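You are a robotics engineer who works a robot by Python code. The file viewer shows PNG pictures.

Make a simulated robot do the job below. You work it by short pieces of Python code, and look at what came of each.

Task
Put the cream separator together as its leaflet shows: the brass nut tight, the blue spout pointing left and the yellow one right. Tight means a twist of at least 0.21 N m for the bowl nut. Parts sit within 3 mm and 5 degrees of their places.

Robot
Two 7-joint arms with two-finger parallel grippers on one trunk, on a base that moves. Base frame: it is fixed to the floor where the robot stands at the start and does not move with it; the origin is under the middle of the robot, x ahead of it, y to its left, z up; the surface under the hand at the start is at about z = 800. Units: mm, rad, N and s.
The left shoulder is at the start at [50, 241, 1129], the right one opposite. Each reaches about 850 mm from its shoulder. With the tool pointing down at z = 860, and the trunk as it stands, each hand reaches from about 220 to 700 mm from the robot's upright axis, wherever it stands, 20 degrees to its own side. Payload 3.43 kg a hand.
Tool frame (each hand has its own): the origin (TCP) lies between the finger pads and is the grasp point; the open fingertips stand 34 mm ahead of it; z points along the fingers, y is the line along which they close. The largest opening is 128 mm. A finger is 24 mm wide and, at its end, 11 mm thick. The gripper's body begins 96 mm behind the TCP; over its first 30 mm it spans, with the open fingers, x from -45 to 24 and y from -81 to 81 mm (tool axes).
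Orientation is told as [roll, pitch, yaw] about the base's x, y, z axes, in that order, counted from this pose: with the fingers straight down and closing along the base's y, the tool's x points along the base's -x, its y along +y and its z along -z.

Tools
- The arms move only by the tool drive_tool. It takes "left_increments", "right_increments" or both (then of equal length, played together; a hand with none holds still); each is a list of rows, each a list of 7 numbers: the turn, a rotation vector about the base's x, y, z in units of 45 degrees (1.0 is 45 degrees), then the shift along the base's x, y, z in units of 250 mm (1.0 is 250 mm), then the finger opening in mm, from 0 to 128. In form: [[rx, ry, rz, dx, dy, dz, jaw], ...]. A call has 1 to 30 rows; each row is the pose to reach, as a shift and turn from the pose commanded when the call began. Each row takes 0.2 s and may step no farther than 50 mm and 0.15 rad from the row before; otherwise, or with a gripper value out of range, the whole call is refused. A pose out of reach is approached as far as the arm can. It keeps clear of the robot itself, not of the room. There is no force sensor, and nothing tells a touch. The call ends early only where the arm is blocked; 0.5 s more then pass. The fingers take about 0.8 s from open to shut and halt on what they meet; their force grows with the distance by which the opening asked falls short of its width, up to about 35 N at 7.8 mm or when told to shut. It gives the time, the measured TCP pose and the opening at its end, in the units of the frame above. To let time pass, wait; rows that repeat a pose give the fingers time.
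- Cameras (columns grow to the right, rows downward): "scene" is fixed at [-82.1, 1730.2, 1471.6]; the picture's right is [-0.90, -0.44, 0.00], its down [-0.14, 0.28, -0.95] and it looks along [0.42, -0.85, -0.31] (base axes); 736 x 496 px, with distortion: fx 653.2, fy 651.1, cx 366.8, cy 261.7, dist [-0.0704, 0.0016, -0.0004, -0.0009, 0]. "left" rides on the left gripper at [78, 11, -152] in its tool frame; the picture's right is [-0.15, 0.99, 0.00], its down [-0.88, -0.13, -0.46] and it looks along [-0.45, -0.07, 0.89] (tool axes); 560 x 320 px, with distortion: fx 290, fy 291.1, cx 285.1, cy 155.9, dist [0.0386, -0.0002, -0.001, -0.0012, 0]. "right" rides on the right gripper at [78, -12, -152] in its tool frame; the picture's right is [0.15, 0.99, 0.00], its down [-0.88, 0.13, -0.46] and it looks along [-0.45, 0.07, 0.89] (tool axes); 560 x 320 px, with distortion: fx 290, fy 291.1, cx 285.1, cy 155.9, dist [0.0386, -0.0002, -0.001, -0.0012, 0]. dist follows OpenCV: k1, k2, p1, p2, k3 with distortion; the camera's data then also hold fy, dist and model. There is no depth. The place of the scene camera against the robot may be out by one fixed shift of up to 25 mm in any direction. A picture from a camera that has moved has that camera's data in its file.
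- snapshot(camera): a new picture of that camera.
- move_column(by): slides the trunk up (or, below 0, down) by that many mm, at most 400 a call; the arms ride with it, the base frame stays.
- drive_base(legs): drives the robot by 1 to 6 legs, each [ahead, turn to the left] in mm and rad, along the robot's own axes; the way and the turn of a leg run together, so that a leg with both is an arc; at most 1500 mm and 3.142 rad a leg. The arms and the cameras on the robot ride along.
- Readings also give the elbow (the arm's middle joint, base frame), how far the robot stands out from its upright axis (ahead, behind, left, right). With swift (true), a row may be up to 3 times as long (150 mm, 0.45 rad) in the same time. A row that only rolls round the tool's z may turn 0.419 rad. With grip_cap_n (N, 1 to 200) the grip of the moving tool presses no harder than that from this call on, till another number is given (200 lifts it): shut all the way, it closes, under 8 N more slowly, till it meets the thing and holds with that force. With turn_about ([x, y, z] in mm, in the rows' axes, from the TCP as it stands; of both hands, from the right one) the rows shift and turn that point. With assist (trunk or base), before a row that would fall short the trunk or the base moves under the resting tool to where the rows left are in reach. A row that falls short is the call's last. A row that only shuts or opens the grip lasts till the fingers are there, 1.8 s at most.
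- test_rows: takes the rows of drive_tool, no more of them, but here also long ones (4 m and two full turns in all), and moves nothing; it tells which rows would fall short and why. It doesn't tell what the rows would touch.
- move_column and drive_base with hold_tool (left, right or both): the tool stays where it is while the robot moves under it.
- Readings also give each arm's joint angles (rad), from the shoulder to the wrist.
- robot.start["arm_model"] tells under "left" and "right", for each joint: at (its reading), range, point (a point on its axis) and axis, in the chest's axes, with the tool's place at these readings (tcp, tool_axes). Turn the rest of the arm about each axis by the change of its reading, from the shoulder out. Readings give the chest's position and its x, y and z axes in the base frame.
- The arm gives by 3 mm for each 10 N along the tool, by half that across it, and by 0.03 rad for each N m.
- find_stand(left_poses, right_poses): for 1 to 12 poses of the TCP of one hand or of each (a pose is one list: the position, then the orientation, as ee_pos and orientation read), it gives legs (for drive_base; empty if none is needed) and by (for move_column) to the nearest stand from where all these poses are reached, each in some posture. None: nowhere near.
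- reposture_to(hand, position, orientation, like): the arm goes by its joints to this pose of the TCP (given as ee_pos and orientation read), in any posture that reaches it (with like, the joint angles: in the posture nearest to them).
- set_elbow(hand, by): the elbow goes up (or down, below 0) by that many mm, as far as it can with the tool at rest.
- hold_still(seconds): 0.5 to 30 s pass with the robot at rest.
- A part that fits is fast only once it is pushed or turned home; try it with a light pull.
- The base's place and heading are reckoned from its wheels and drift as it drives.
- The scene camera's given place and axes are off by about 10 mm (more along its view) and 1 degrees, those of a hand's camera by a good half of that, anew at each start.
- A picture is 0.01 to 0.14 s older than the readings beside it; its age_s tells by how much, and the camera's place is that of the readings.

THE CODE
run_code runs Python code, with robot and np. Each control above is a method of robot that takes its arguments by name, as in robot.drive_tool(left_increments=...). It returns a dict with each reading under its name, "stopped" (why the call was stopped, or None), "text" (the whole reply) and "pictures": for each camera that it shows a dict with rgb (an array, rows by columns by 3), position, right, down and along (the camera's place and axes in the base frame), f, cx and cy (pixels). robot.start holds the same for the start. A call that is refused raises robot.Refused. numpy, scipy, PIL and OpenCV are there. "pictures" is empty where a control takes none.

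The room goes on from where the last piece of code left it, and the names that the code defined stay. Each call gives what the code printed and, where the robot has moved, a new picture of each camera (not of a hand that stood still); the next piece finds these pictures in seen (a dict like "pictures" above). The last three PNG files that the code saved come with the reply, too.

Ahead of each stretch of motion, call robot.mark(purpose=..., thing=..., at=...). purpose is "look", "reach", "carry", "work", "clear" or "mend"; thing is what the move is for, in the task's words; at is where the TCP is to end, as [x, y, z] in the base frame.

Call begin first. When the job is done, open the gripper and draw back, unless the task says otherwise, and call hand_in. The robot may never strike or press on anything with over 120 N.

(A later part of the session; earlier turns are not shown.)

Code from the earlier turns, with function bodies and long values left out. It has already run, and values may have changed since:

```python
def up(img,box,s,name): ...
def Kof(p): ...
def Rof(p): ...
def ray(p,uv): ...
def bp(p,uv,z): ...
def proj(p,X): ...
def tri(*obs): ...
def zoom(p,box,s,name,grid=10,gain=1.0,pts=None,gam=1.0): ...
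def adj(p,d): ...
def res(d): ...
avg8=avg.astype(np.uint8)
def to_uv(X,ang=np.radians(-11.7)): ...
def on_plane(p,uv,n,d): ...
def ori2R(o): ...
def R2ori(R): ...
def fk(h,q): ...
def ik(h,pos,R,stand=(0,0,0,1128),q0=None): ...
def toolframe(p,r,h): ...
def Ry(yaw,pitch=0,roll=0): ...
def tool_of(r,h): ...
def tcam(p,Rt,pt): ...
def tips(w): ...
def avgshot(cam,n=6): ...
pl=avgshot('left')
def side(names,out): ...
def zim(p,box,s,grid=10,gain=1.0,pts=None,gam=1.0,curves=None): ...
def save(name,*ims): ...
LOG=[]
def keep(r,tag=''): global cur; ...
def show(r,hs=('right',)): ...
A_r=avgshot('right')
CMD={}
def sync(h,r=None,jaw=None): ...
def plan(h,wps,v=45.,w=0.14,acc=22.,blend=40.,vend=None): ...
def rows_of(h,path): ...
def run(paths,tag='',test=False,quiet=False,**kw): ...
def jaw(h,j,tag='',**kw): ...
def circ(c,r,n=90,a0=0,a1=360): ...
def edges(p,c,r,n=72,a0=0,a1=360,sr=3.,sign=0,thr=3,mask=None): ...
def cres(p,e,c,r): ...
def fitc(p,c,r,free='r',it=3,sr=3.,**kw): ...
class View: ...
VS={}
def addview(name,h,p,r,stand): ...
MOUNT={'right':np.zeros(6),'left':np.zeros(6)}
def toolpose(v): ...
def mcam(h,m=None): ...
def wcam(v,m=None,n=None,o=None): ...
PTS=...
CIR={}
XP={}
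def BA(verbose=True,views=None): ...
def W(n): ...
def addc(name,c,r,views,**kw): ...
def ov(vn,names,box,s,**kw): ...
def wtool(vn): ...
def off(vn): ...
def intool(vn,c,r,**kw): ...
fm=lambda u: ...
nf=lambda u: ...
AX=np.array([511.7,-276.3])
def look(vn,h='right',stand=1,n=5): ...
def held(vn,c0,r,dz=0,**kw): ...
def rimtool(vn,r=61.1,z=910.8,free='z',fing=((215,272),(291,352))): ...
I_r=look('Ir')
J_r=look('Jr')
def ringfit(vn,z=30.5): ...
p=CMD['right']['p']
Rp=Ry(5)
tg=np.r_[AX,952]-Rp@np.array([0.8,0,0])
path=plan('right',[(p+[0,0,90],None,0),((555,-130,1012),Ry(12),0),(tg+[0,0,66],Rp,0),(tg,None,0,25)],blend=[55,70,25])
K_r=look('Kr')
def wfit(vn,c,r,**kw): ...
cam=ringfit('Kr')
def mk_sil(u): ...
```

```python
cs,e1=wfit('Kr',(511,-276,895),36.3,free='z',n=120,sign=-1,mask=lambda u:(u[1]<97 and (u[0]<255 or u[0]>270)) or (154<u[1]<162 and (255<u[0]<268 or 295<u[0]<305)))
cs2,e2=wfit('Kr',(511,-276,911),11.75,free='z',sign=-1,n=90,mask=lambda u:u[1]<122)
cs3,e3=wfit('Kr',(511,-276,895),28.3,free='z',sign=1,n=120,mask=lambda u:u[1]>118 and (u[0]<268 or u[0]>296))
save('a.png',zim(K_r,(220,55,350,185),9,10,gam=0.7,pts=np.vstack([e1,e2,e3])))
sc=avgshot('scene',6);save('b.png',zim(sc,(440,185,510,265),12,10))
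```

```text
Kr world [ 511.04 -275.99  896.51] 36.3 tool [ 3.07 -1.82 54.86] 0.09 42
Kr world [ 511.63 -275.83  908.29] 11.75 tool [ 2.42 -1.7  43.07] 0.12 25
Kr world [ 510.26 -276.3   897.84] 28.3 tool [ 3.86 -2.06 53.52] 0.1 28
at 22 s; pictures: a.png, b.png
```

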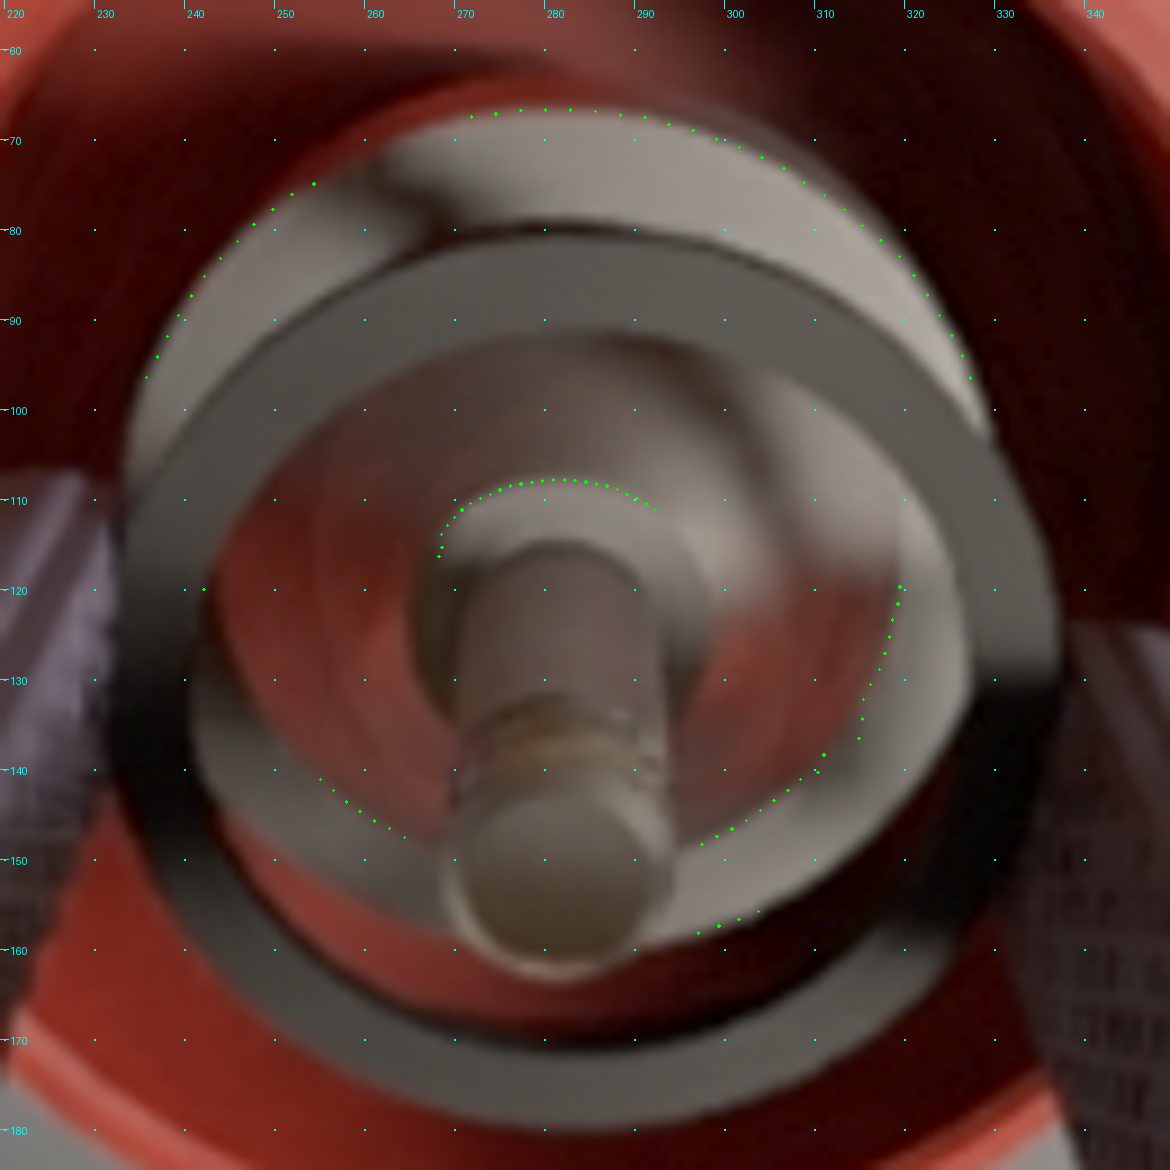

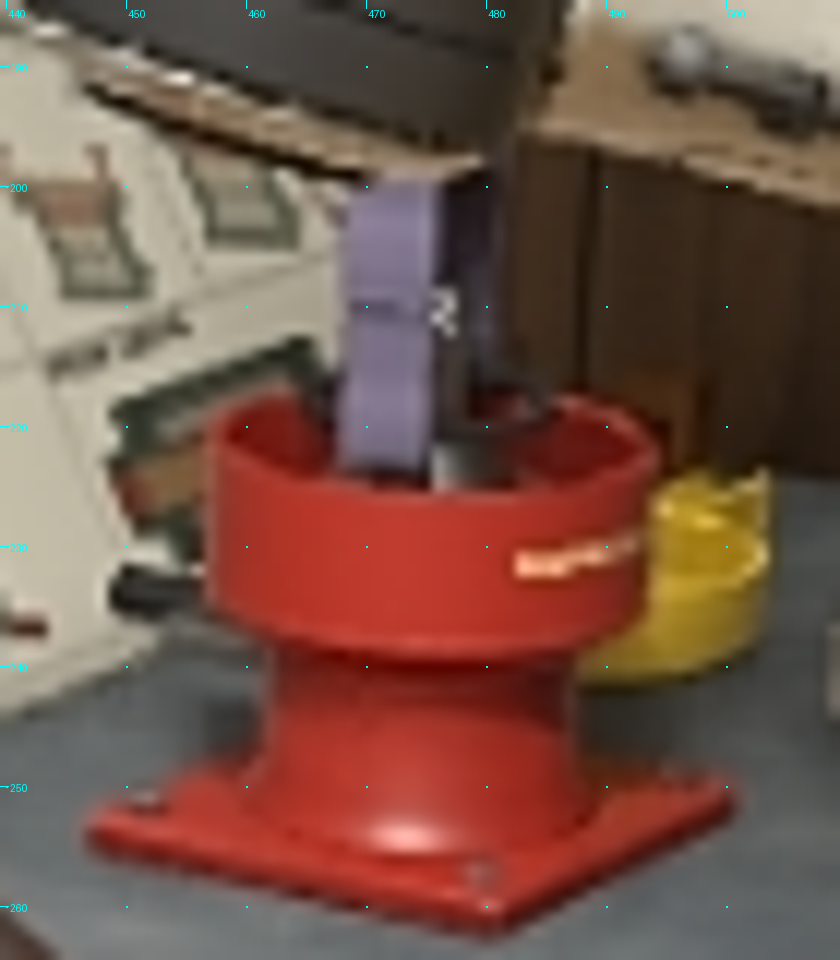

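```python
AX=np.array([511.1,-276.0])
Rt,pt=wtool('Kr');d=np.r_[AX,0]-(pt+Rt@np.array([0.6,0.1,30]));d[2]=0;print(d,pt)
p=CMD['right']['p']+d
r=run({'right':plan('right',[(p+[0,0,-7],None,0),(p+[0,0,931.3-pt[2]],None,0,8)],v=12,blend=4)},'ring_down')
L_r=look('Lr');print(wtool('Lr')[1])
cam=ringfit('Lr')
save('a.png',zim(L_r,(215,60,355,195),8,10,gam=0.7,pts=np.vstack([proj(cam,circ((0.8,0,29),r,48)) for r in(35,28.8)])))
```

```text
[-2.13 -2.11  0.  ] [ 513.71 -273.98  951.37]
t 22.5 stopped None base [158.6, 20.7, 0.232] chest [161.3, 19.6, 1127.8]
right [508.0, -277.0, 934.3] [0.001, 0.0, 0.088] 68.8 q [2.215, 1.7, -1.998, 2.405, -1.464, 1.77, -2.265] elb [322.9, -508.4, 1106.1]
  meas-cmd right [-2.37  1.34  2.37] [0.001, 0.0001, 0.0007]
[ 507.97 -277.14  934.19]
at 22 s; pictures: scene, right, a.png
```

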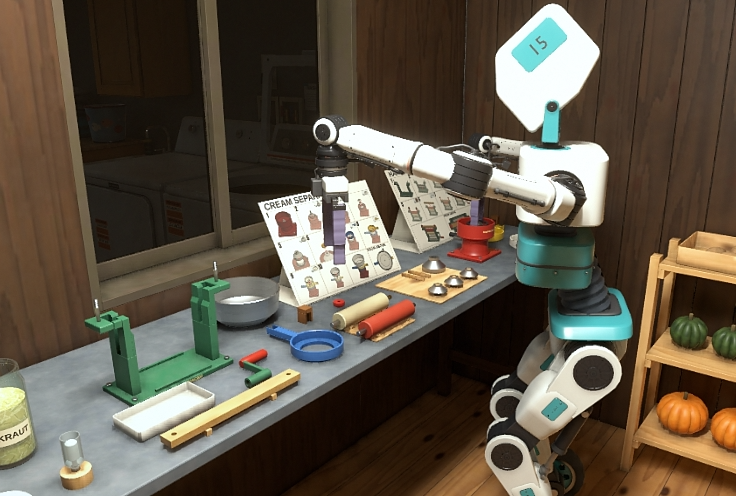

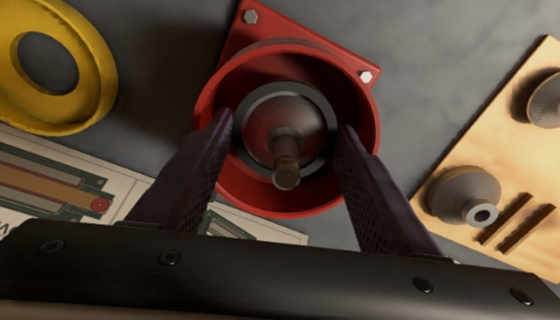

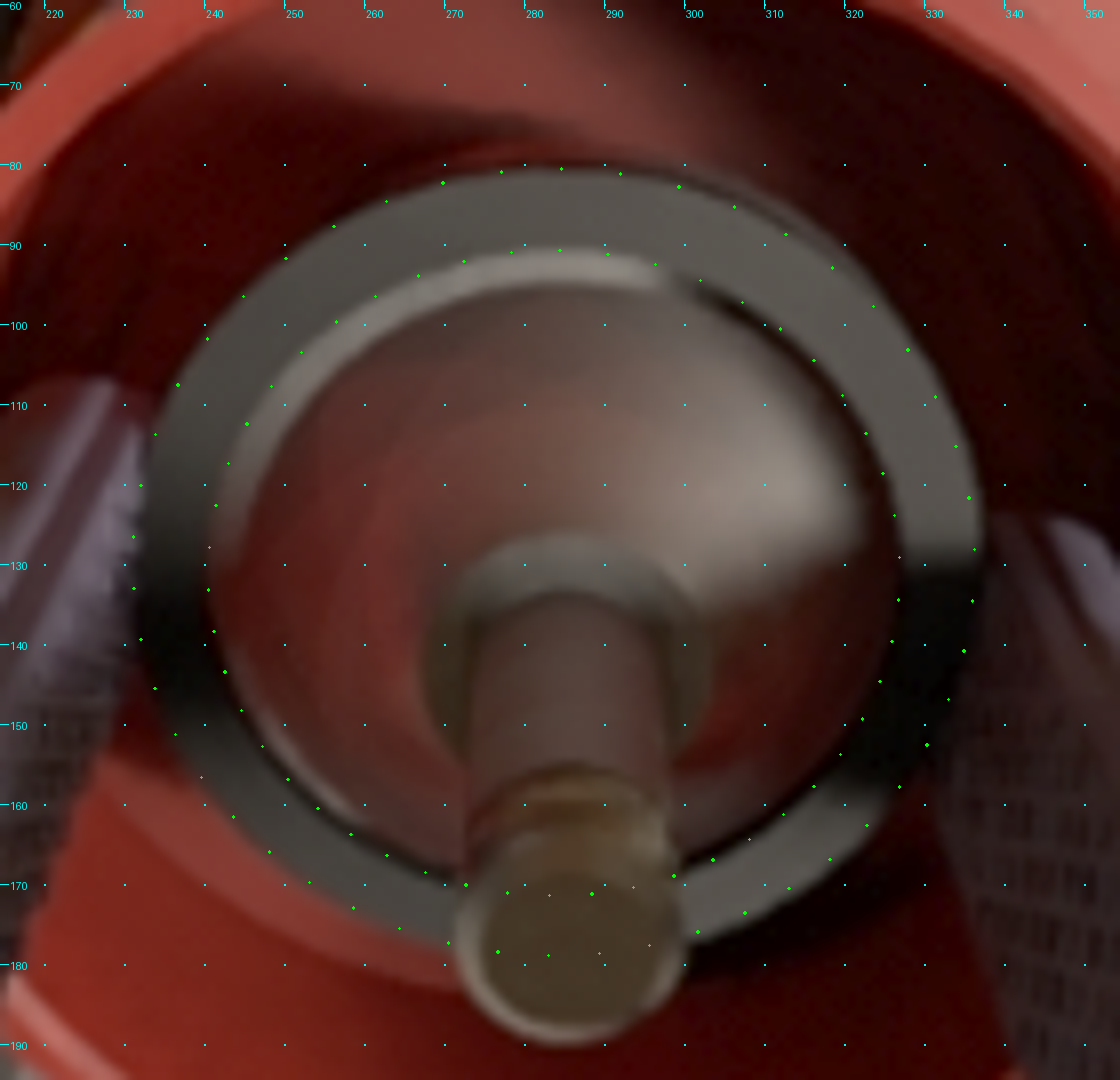

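```python
cs,e1=wfit('Lr',(511,-276,896.7),28.3,free='z',n=120,sign=1,mask=lambda u:(u[1]<125 and u[0]<295))
cs,e1=wfit('Lr',(511,-276,896.7),28.3,free='',n=120,sign=1,mask=lambda u:(u[1]<125 and u[0]<295))
def stemfit(vn,z=956.8,r=7.2,**kw):
    return wfit(vn,(AX[0],AX[1],z),r,free='',n=60,sr=4,**kw)
print(rimtool('Lr',60.9,912,free='',fing=((0,236),(330,362))))
print(proj(W('Lr'),[XP['screw'],XP['screw_nr'],np.r_[AX,956.8]]))
print(bp(W('Lr'),(285.8,178),956.8),bp(W('Kr'),(281.3,152.7),956.8))
for tag,r in LOG[1:]:
    if 'cmd' in r:
        q=r['right_joint angles'];a,b,_=fk('right',q);ch=np.array(r['chest position']);Rc=np.array(r['chest axes']).T
        print(tag.ljust(12),np.array(r['right_ee_pos'])-r['cmd']['right']['p'],'fk-cmd',ch+Rc@a-r['cmd']['right']['p'],'chest',ch,np.round(Rc[2,:2],4).tolist(),r['robot x, y, heading'])
```

```text
Lr world [ 510.9  -275.27  897.1 ] 28.3 tool [-3.05  1.57 37.1 ] 0.07 29
Lr world [ 511.   -275.26  896.7 ] 28.3 tool [-3.15  1.57 37.5 ] 0.02 29
(array([ 511.23, -275.1 ,  912.  ]), np.float64(0.2), 46)
[[364.45  76.26]
 [249.58  15.99]
 [284.39 179.78]]
[ 509.89 -275.54  956.8 ] [ 510.34 -276.12  956.8 ]
hover_base   [-0.4  0.2  0. ] fk-cmd [-0.51  1.38  1.14] chest [ 162.4   20.1 1129.2] [0.0001, -0.0001] [158.6, 20.7, 0.232]
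at_base      [-0.36 -1.52 -0.76] fk-cmd [ 0.26 -2.38 -0.42] chest [ 162.6   19.1 1131.1] [0.0, 0.0] [158.6, 20.7, 0.232]
grip_base    [-1.56 -2.02 -1.36] fk-cmd [-0.94 -1.08 -0.41] chest [ 162.7   19.2 1131.1] [0.0, -0.0001] [158.6, 20.7, 0.232]
pre_housing  [-0.6 -1.3 -0.4] fk-cmd [-1.44 -2.    0.52] chest [ 162.8   18.9 1130.7] [-0.0001, 0.0003] [158.6, 20.7, 0.232]
over_peg     [-0.13 -0.12 -0.  ] fk-cmd [-0.19 -0.84 -0.86] chest [ 162.8   19.  1130.7] [-0.0002, 0.0002] [158.6, 20.7, 0.232]
on_peg       [ 0.47 -0.07  0.1 ] fk-cmd [-0.09 -1.25  0.35] chest [ 162.8   18.9 1130.7] [-0.0001, 0.0002] [158.6, 20.7, 0.232]
on_peg2      [-0.83  0.23  3.7 ] fk-cmd [-1.57  0.88  2.51] chest [ 161.1   21.  1127.8] [0.0004, -0.0006] [158.6, 20.7, 0.232]
rel_base     [-1.63 -0.07 -1.3 ] fk-cmd [-1.04  0.66 -1.1 ] chest [ 161.6   20.6 1127.5] [0.0001, 0.0] [158.6, 20.7, 0.232]
at_ring      [ 0.6 -1.2 -0.8] fk-cmd [ 0.78 -0.3  -0.73] chest [ 162.4   19.8 1130. ] [0.0, 0.0] [158.6, 20.7, 0.232]
grip_ring    [ 0.6 -1.5 -0.8] fk-cmd [ 0.02 -0.32 -0.82] chest [ 162.4   19.8 1130. ] [0.0, 0.0] [158.6, 20.7, 0.232]
ring_over    [ 0.    2.33 -0.1 ] fk-cmd [ 1.84  1.44 -0.69] chest [ 163.    19.4 1129.4] [0.0, 0.0] [158.6, 20.7, 0.232]
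ring_down    [-2.37  1.34  2.37] fk-cmd [-2.86 -0.1   2.22] chest [ 161.3   19.6 1127.8] [0.0006, -0.0006] [158.6, 20.7, 0.232]
at 22 s; pictures: none, as the robot has not moved
```

```python
c=CMD['right'];p=c['p']
r=run({'right':[(p+[0.3,0,2.5],c['R'],0),(p+[1.8,0.3,2.5],c['R'],0)]},'ring_adj')
M_r=look('Mr');print(wtool('Mr')[1],r['chest axes'])
cs,e1=wfit('Mr',(511,-276,896.7),28.3,free='z',n=120,sign=1,mask=lambda u:(u[1]<125 and u[0]<295))
cam=ringfit('Mr')
save('a.png',zim(M_r,(215,60,355,195),8,10,gam=0.7,pts=np.vstack([proj(cam,circ((0.8,0,29),r,48)) for r in(35,28.8)])))
```

```text
t 23.3 stopped None base [158.6, 20.7, 0.232] chest [161.6, 19.6, 1126.9]
right [511.6, -278.0, 934.2] [0.001, 0.0, 0.086] 68.8 q [2.213, 1.689, -1.998, 2.396, -1.464, 1.766, -2.264] elb [326.8, -507.7, 1111.9]
  meas-cmd right [-0.57  0.04 -0.23] [0.001, 0.0001, -0.0013]
[ 511.27 -277.52  934.14] [[0.9737, 0.228, 0.0], [-0.228, 0.9737, 0.0], [0.0, 0.0, 1.0]]
Mr world [ 513.9  -275.99  889.04] 28.3 tool [-2.71  1.28 45.1 ] 0.09 32
at 23 s; pictures: scene, right, a.png
```

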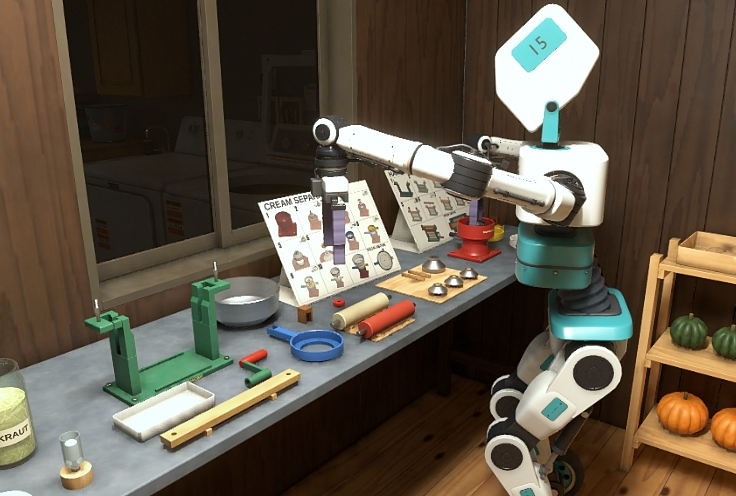

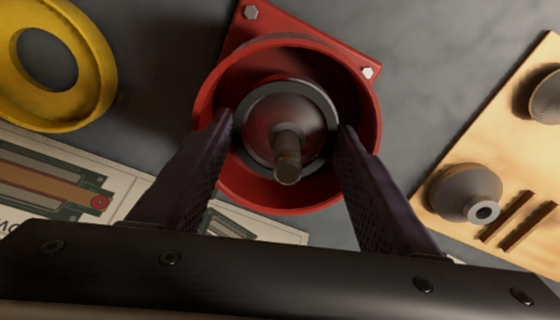

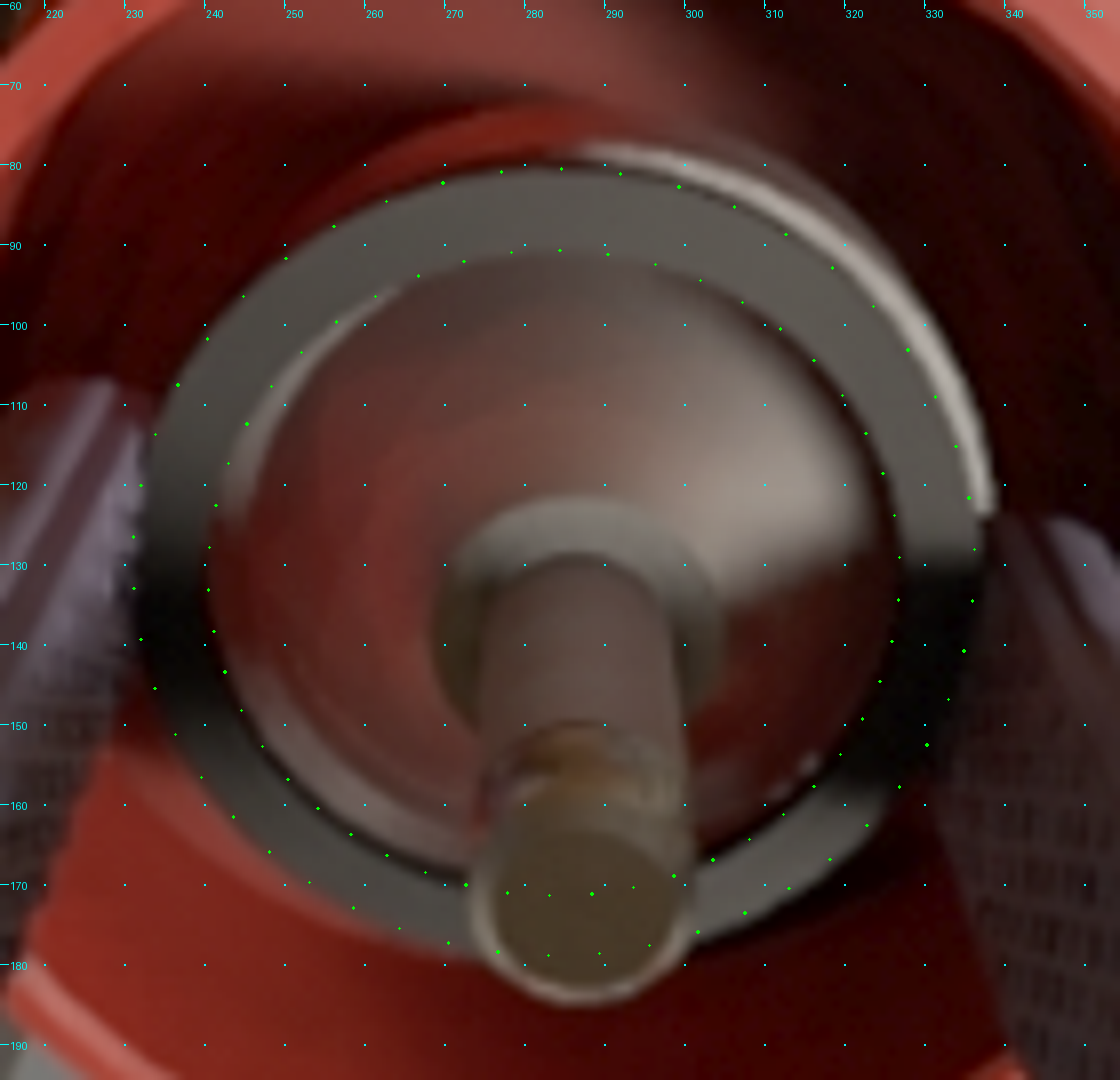

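```python
c=CMD['right'];p=c['p']
r=run({'right':[(p+[0.3,2.3,0],c['R'],0),(p+[0.3,2.3,-1.5],c['R'],0)]},'ring_adj2')
N_r=look('Nr');print(wtool('Nr')[1],r['chest axes'])
cs2,e2=wfit('Nr',(511,-276,912.3),11.75,free='',sign=-1,n=90,mask=lambda u:u[1]<133)
cs2,e2=wfit('Mr',(511,-276,912.3),11.75,free='',sign=-1,n=90,mask=lambda u:u[1]<133)
cs2,e2=wfit('Lr',(511,-276,912.3),11.75,free='',sign=-1,n=90,mask=lambda u:u[1]<135)
cam=ringfit('Nr')
save('a.png',zim(N_r,(215,60,355,195),8,10,gam=0.7,pts=np.vstack([proj(cam,circ((0.8,0,29),r,48)) for r in(35,28.8)])))
```

```text
t 24.0 stopped None base [158.6, 20.7, 0.232] chest [161.4, 19.8, 1126.9]
right [512.0, -274.7, 934.7] [0.0, -0.003, 0.086] 68.8 q [2.21, 1.677, -2.0, 2.395, -1.463, 1.756, -2.257] elb [331.4, -506.2, 1111.2]
  meas-cmd right [-0.47  1.04  1.77] [0.0003, -0.003, -0.0013]
[ 512.46 -274.56  934.07] [[0.9736, 0.2281, 0.0001], [-0.2281, 0.9736, -0.0001], [-0.0002, 0.0001, 1.0]]
Nr world [ 510.04 -275.25  912.3 ] 11.75 tool [ 2.53 -0.47 21.76] 0.09 21
Mr world [ 510.54 -275.87  912.3 ] 11.75 tool [ 0.6   1.7  21.84] 0.08 20
Lr world [ 510.5 -275.5  912.3] 11.75 tool [-2.65  1.39 21.9 ] 0.01 14
at 24 s; pictures: scene, a.png
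```

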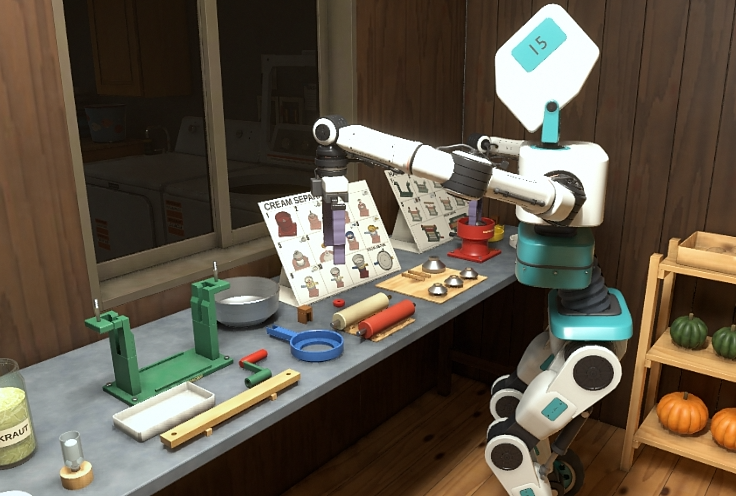

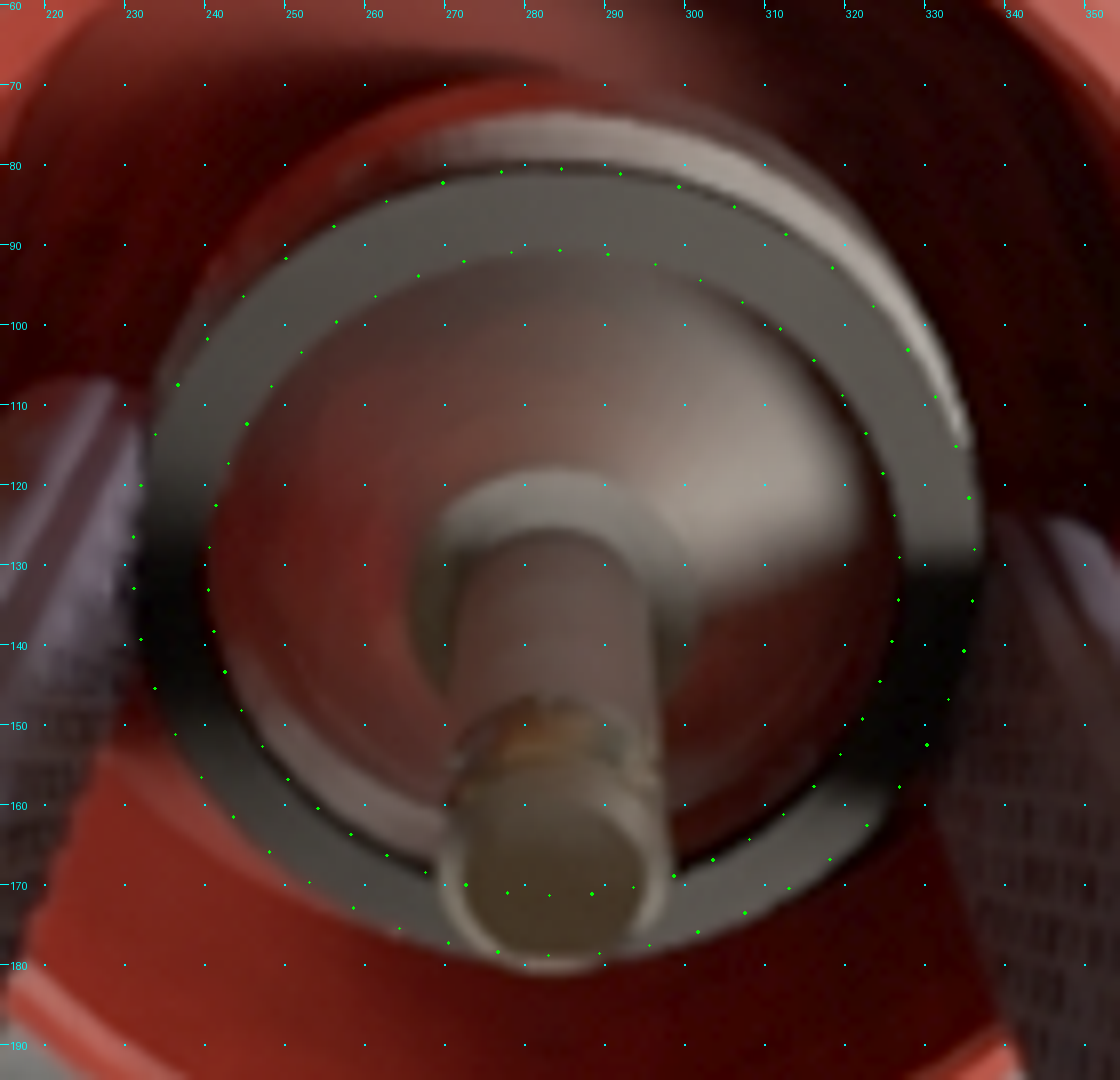

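```python
c=CMD['right'];p=c['p']+[-1.2,-0.5,1.3]
r=run({'right':[(p,c['R'],0),(p,c['R'],0),(p,c['R'],78)]},'ring_rel')
O_r=look('Or');print(wtool('Or')[1],r['chest axes'])
cs2,e2=wfit('Or',(511,-276,912.3),11.75,free='',sign=-1,n=90,mask=lambda u:u[1]<133)
save('a.png',zim(O_r,(215,60,355,195),8,10,gam=0.7,pts=np.vstack([proj(W('Or'),circ((cs2[0]+.5,cs2[1],900),r,48)) for r in(35,28.8)])))
```

```text
t 25.1 stopped None base [158.6, 20.7, 0.232] chest [161.6, 19.7, 1126.9]
right [510.1, -275.8, 934.1] [0.001, -0.003, 0.087] 77.8 q [2.21, 1.688, -1.995, 2.4, -1.463, 1.761, -2.258] elb [327.7, -506.0, 1109.7]
  meas-cmd right [-1.17  0.44 -0.13] [0.0013, -0.0029, -0.0003]
[ 510.94 -274.98  934.41] [[0.9736, 0.2281, 0.0], [-0.2281, 0.9736, 0.0], [0.0, 0.0, 1.0]]
Or world [ 510.52 -274.72  912.3 ] 11.75 tool [ 0.49  0.25 22.11] 0.01 20
at 25 s; pictures: scene, right, a.png
```

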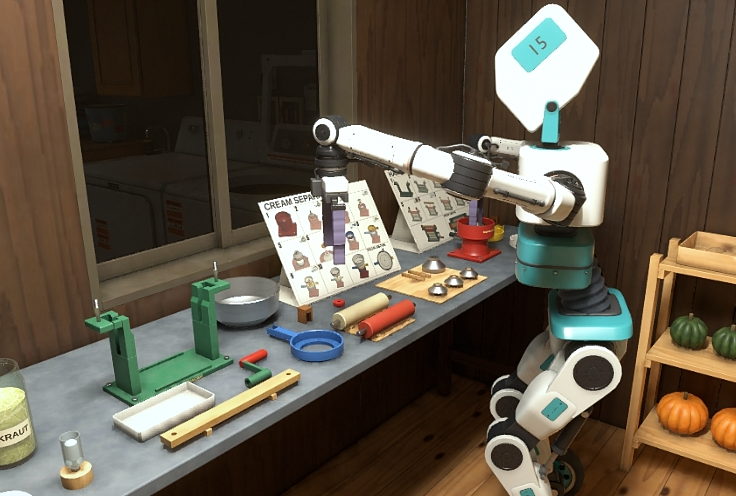

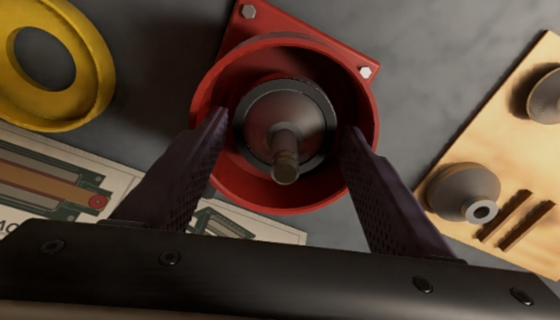

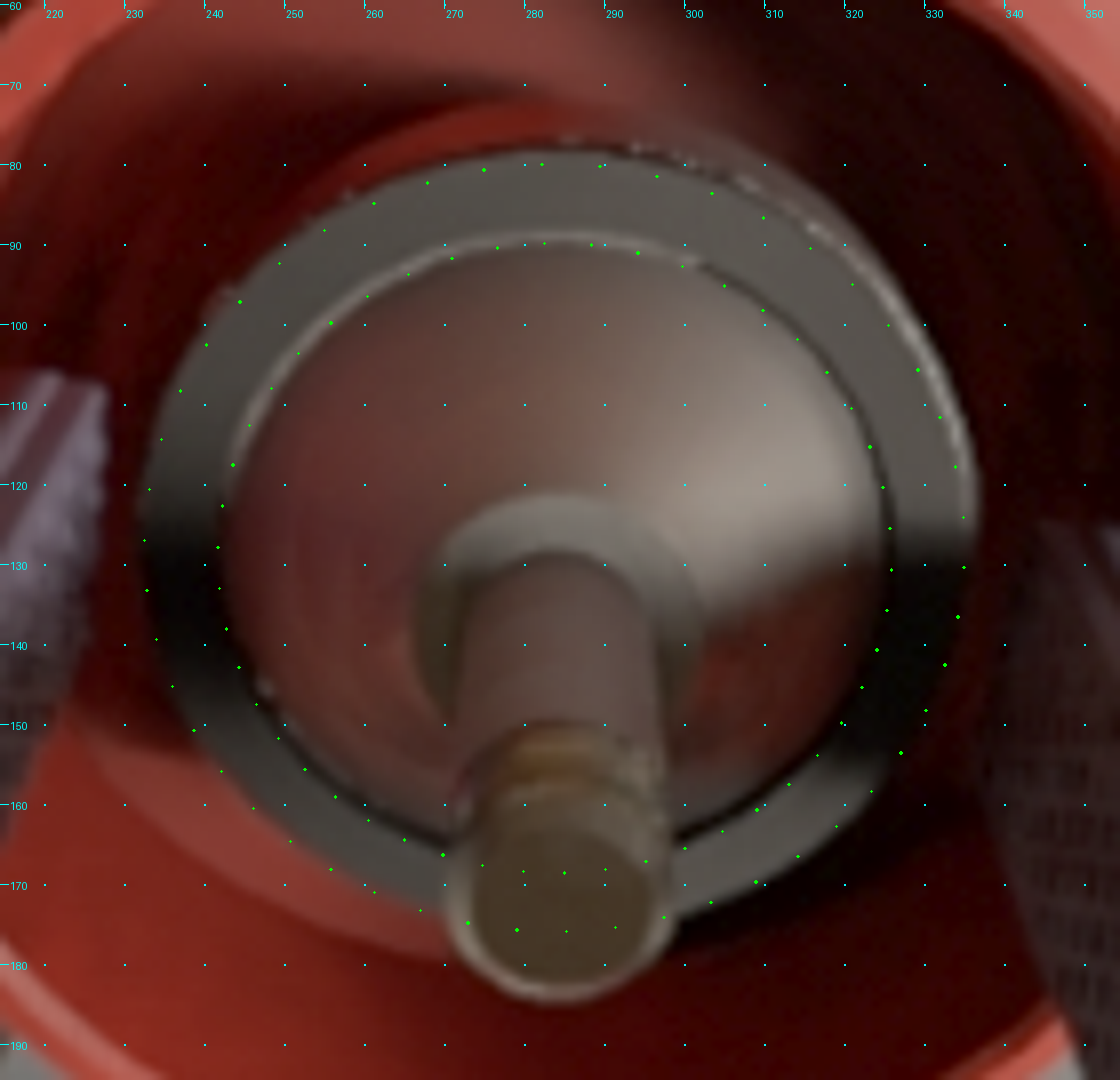

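```python
save('a.png',zim(A_r,(350,0,460,80),8,10),zim(I_r,(400,0,560,130),5,10))
save('b.png',zim(pl,(135,20,305,90),8,10))
save('c.png',zim(avg8,(420,260,485,305),20,5))
```

```text
at 25 s; pictures: a.png, b.png, c.png
```

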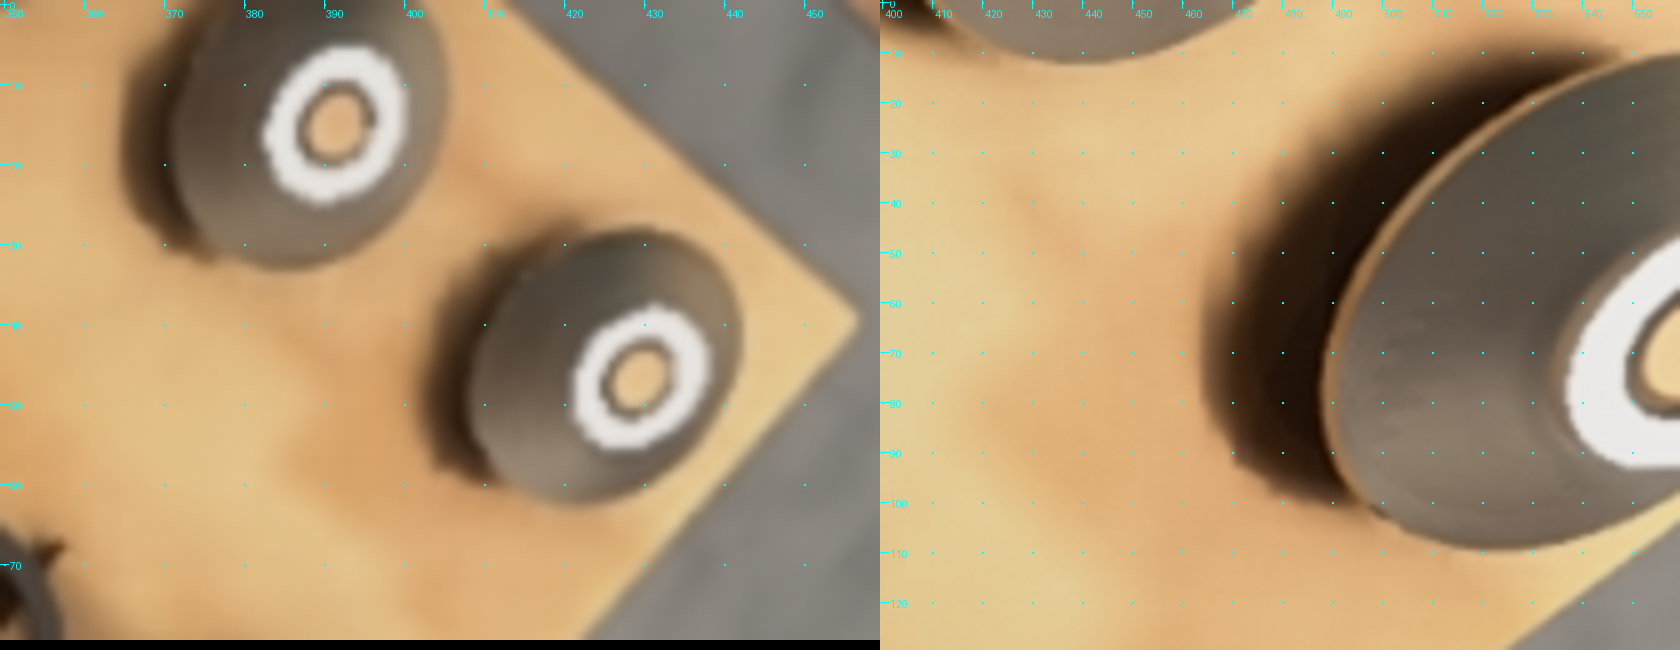

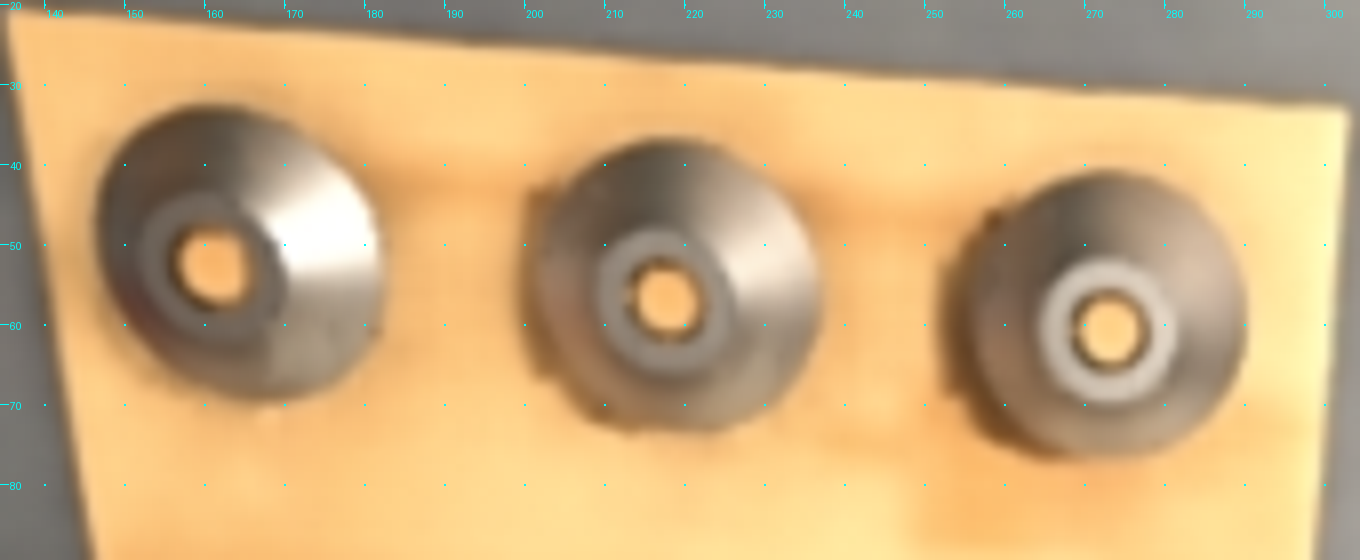

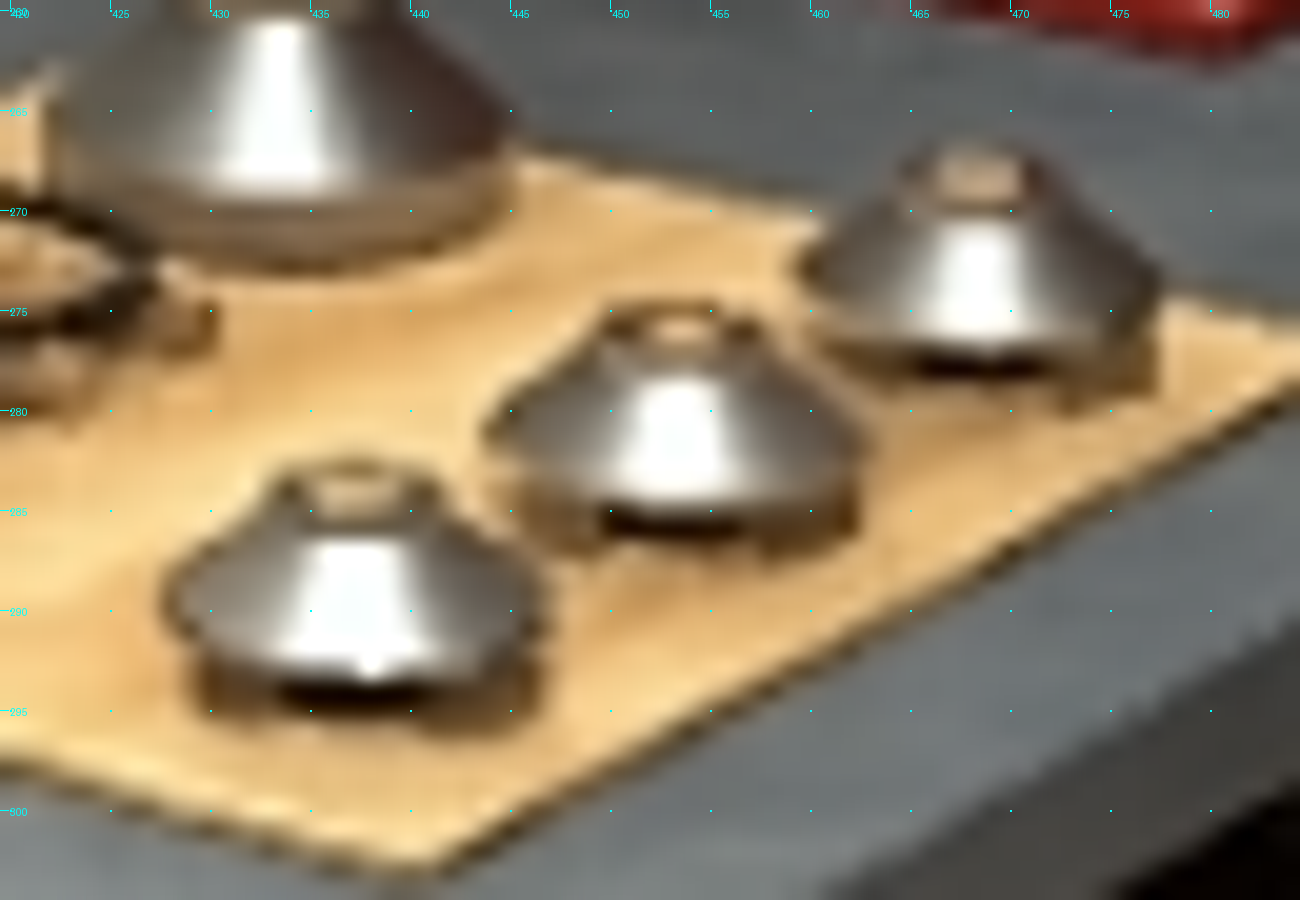

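```python
addc('d3_rim',(486.8,137.6,814),28,[('0l',dict(a0=-60,a1=200)),('Ar',dict(a0=-10,a1=200)),('0r',dict(a0=-10,a1=190)),('Ir',dict(a0=-40,a1=60))],sr=2.5,sign=1)
addc('d2_rim',(469.2,54.2,814),28,[('0l',dict(a0=-40,a1=210)),('Ar',dict(a0=-10,a1=200)),('0r',dict(a0=-10,a1=190)),('Er',dict(a0=-40,a1=60))],sr=2.5,sign=1)
addc('d1_rim',(451.1,-28.6,814),28,[('0l',dict()),('0r',dict(a0=-10,a1=190)),('Er',dict(a0=-30,a1=90)),('Kr',dict(a0=-20,a1=40))],sr=2.5,sign=1)
addc('d3_top',(486.8,137.6,831.5),13,['Ar','0r','0l','Ir'],sr=2,sign=-1)
addc('d2_top',(469.2,54.2,831.5),13,['Ar','0r'],sr=2,sign=-1)
addc('d1_top',(451.1,-28.6,831.5),13,['0r','Kr','Er','Fr'],sr=2.5,sign=-1)
for k in list(CIR):
    for a in list(CIR[k]['obs']):
        if len(CIR[k]['obs'][a])<10: CIR[k]['obs'].pop(a);print('drop',k,a)
BA(False)
for k in CIR: print(k,CIR[k]['c'],round(CIR[k]['r'],2))
print(MOUNT['right'][:3],np.degrees(MOUNT['right'][3:]))
```

```text
d3_rim 0l [488.21 137.36 814.  ] 27.49 64 0.1
d3_rim Ar [487.57 139.15 814.  ] 27.63 72 0.08
d3_rim 0r [488.49 140.08 814.  ] 27.56 72 0.1
d3_rim Ir [481.65 137.08 814.  ] 34.23 50 0.29
d2_rim 0l [470.2   54.18 814.  ] 27.66 60 0.17
d2_rim Ar [469.24  55.58 814.  ] 27.79 54 0.01
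d2_rim 0r [470.58  56.12 814.  ] 27.73 72 0.08
d2_rim Er [469.45  56.41 814.  ] 28.23 55 0.07
d1_rim 0l [452.39 -29.57 814.  ] 27.87 66 0.17
d1_rim 0r [452.89 -27.4  814.  ] 27.62 72 0.09
d1_rim Er [451.58 -27.03 814.  ] 28.1 51 0.07
d1_rim Kr [452.13 -25.31 814.  ] 27.51 72 0.03
d3_top Ar [487.59 138.43 831.5 ] 13.36 72 0.08
d3_top 0r [487.74 138.47 831.5 ] 12.98 72 0.1
d3_top 0l [488.04 137.35 831.5 ] 12.97 72 0.08
d3_top Ir [488.02 138.66 831.5 ] 13.05 30 0.08
d2_top Ar [469.59  55.15 831.5 ] 13.43 72 0.07
d2_top 0r [470.    55.43 831.5 ] 13.15 72 0.09
d1_top 0r [452.46 -27.81 831.5 ] 13.15 72 0.08
d1_top Kr [451.76 -27.44 831.5 ] 13.35 32 0.09
d1_top Er [452.24 -27.66 831.5 ] 13.09 21 0.07
d1_top Fr [451.84 -27.6  831.5 ] 13.25 21 0.03
b_foot [603.8  113.49 818.95] 28.32
b_top [602.97 113.79 834.62] 11.75
ring_o [597.08  26.51 814.5 ] 35.77
ring_i [597.17  26.04 814.2 ] 27.95
b_out [603.46 113.32 818.75] 36.29
hood_t [572.02 -55.8  845.2 ] 15.52
hood_h [572.11 -55.67 845.1 ] 7.49
rim_o [ 511.02 -275.84  912.41] 60.72
d3_rim [488.01 136.7  816.51] 27.99
d2_rim [469.99  54.49 816.15] 27.68
d1_rim [452.12 -28.59 816.59] 27.64
d3_top [487.89 137.39 832.72] 13.02
d2_top [469.93  54.59 832.28] 13.27
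d1_top [452.35 -28.04 831.53] 13.17
[-3.19  0.8   1.17] [-0.07  0.3  -0.05]
at 25 s; pictures: none, as the robot has not moved
```

```python
DISC=[np.array([452.2,-28.2]),np.array([469.9,54.5]),np.array([487.9,137.2])]
def reach_disc(i,vn,o=np.array([0.3,-0.8,-0.6]),j0=None):
    tg=np.r_[DISC[i],845.0]-o
    robot.mark(purpose='reach',thing='disc %d'%(i+1),at=tg.tolist())
    p=CMD['right']['p'];j=CMD['right']['j']
    path=plan('right',[(np.r_[p[:2],1018],None,j),((522,-140,1000),Ry(-12),j),(tg+[0,0,70],Ry(-12),68 if abs(j-68)>3 else j),(tg,None,None,25)],blend=[22,60,40])
    t=robot.test_rows(right_increments=rows_of('right',path))['text'];print(t)
    if 'every row' not in t: return
    run({'right':path},vn);p=look(vn)
    cc,rr,e,m=intool(vn,(0,0,13),13.15,free='z',sign=-1,sr=4);Rt,pt=wtool(vn);print('hub in tool',cc,m,len(e),'world',pt+Rt@cc,'off',off(vn)[0])
    c2,rr,e2,m=intool(vn,(cc[0],cc[1],29.5),27.65,free='z',sign=0,mask=lambda u:u[1]<108 or (u[1]>150 and 258<u[0]<310));print('rim in tool',c2,m,len(e2))
    save('a.png',zim(p,(200,55,370,200),8,10,gam=0.8,pts=np.vstack([e,e2])))
robot.mark(purpose='clear',thing='rubber ring',at=[511,-276,1018])
reach_disc(0,'Pr')
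```

```text
every row is in reach
t 28.3 stopped None base [158.6, 20.7, 0.232] chest [163.5, 19.6, 1130.3]
right [450.5, -27.3, 846.5] [0.001, 0.001, -0.204] 68.6 q [1.916, 0.513, -2.094, 2.4, -1.62, 1.115, -0.887] elb [556.6, -277.2, 1214.8]
  meas-cmd right [-1.4  0.1  0.9] [0.0012, 0.0008, 0.0054]
hub in tool [-7.45  0.29 27.86] 0.19799451476421748 38 world [458.51 -28.43 818.16] off [-0.82  0.22  0.4 ]
rim in tool [ 38.93  -5.92 -45.55] 0.6971141038162433 7
at 28 s; pictures: scene, right, a.png
```

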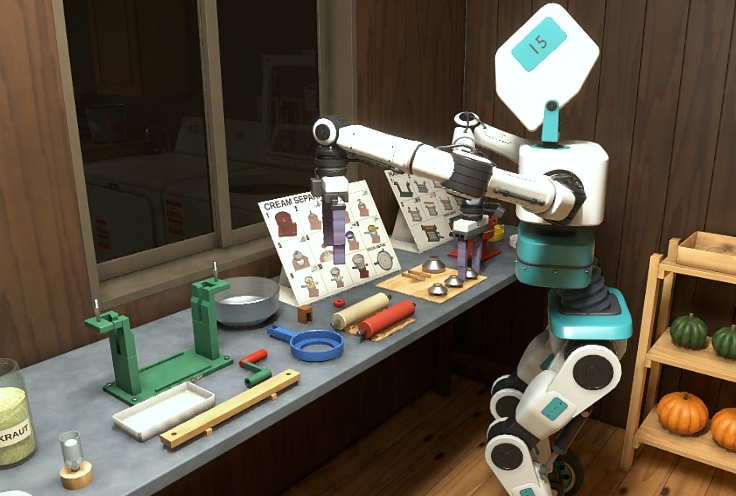

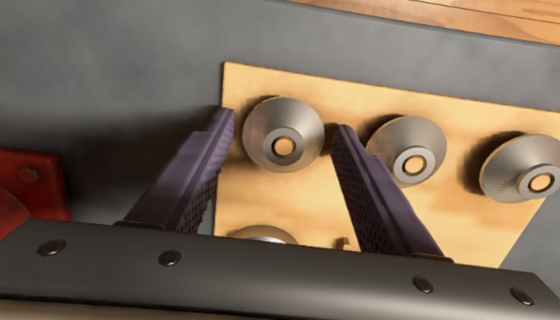

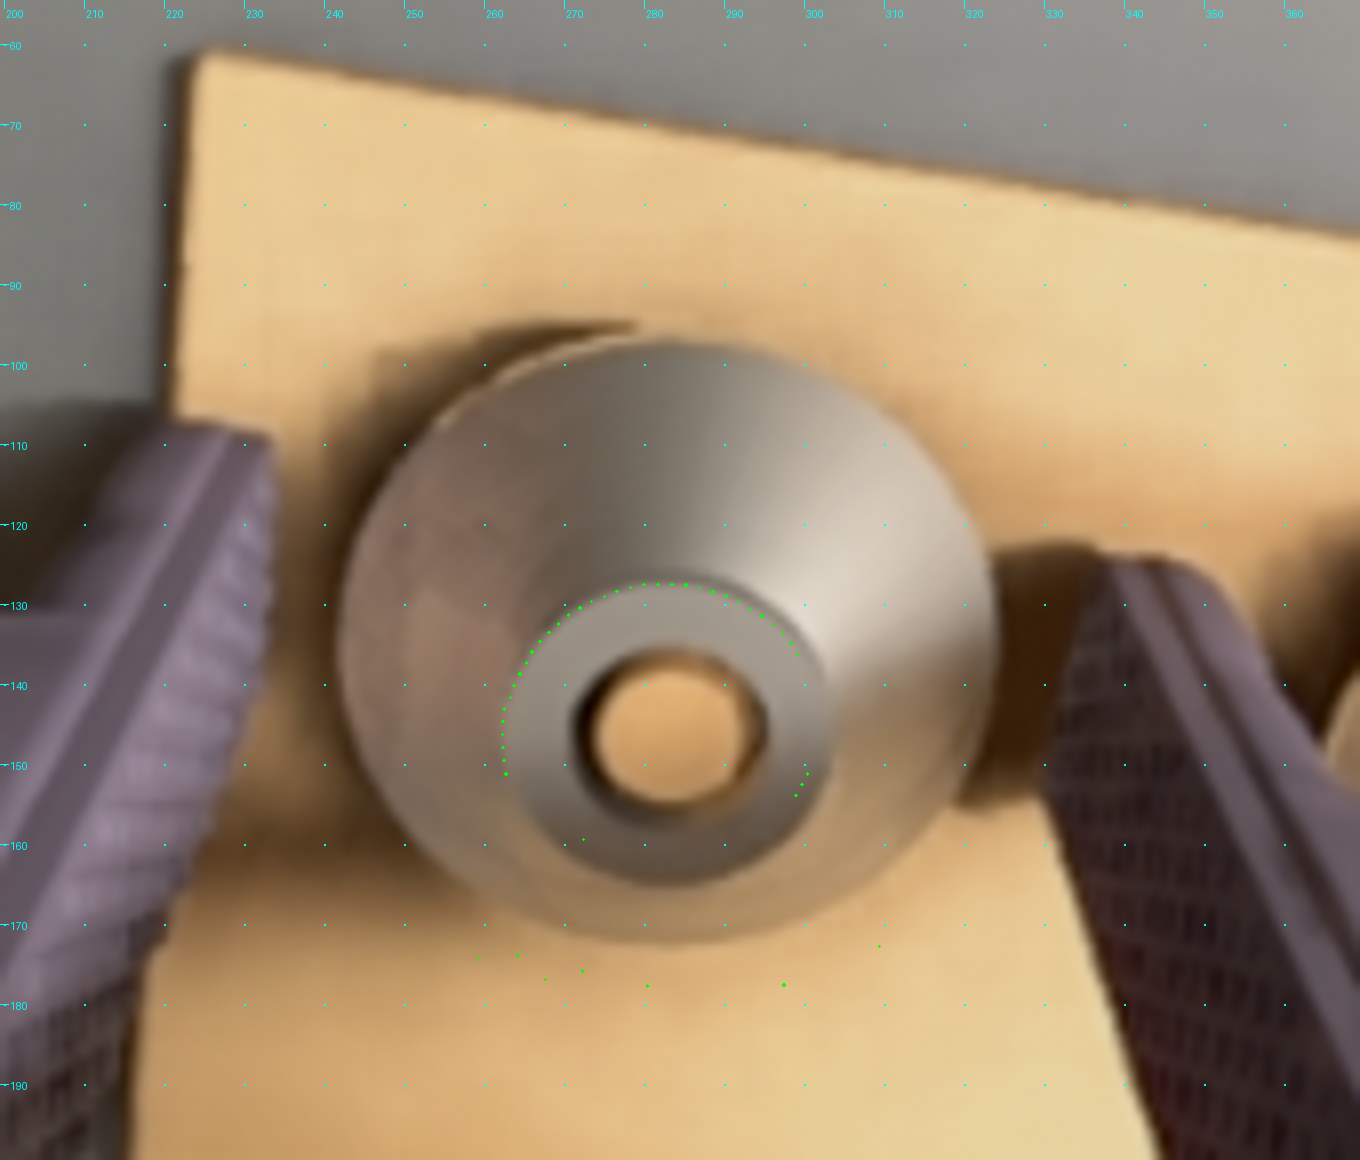

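```python
def discfit(vn,zr=30.,show_=True,c0=(-1,0)):
    c2,r2,e2,m2=intool(vn,(c0[0],c0[1],zr),27.65,free='r',sign=0,thr=1.5,sr=3,mask=lambda u:u[1]<115 or (u[1]>155 and 255<u[0]<312))
    c3,r3,e3,m3=intool(vn,(c2[0],c2[1],zr-16),13.15,free='r',sign=0,thr=1.5,sr=1.5,it=2)
    c4,r4,e4,m4=intool(vn,(c2[0],c2[1],zr-16),7.8,free='r',sign=1,thr=1.5,sr=1.5,it=2)
    print('rim',c2,round(r2,2),round(m2,2),len(e2),'| hub',c3,round(r3,2),round(m3,2),len(e3),'| hole',c4,round(r4,2),round(m4,2),len(e4))
    if show_: save('a.png',zim(VS[vn].p,(215,70,355,195),8,10,gam=0.8,pts=np.vstack([e2,e3,e4])))
    return c2,c3,c4
discfit('Pr')
```

```text
rim [-2.11 -0.28 30.  ] 27.77 0.19 40 | hub [-1.82  0.1  14.  ] 13.02 0.16 69 | hole [-1.73  0.02 14.  ] 7.77 0.23 69
at 28 s; pictures: a.png
```

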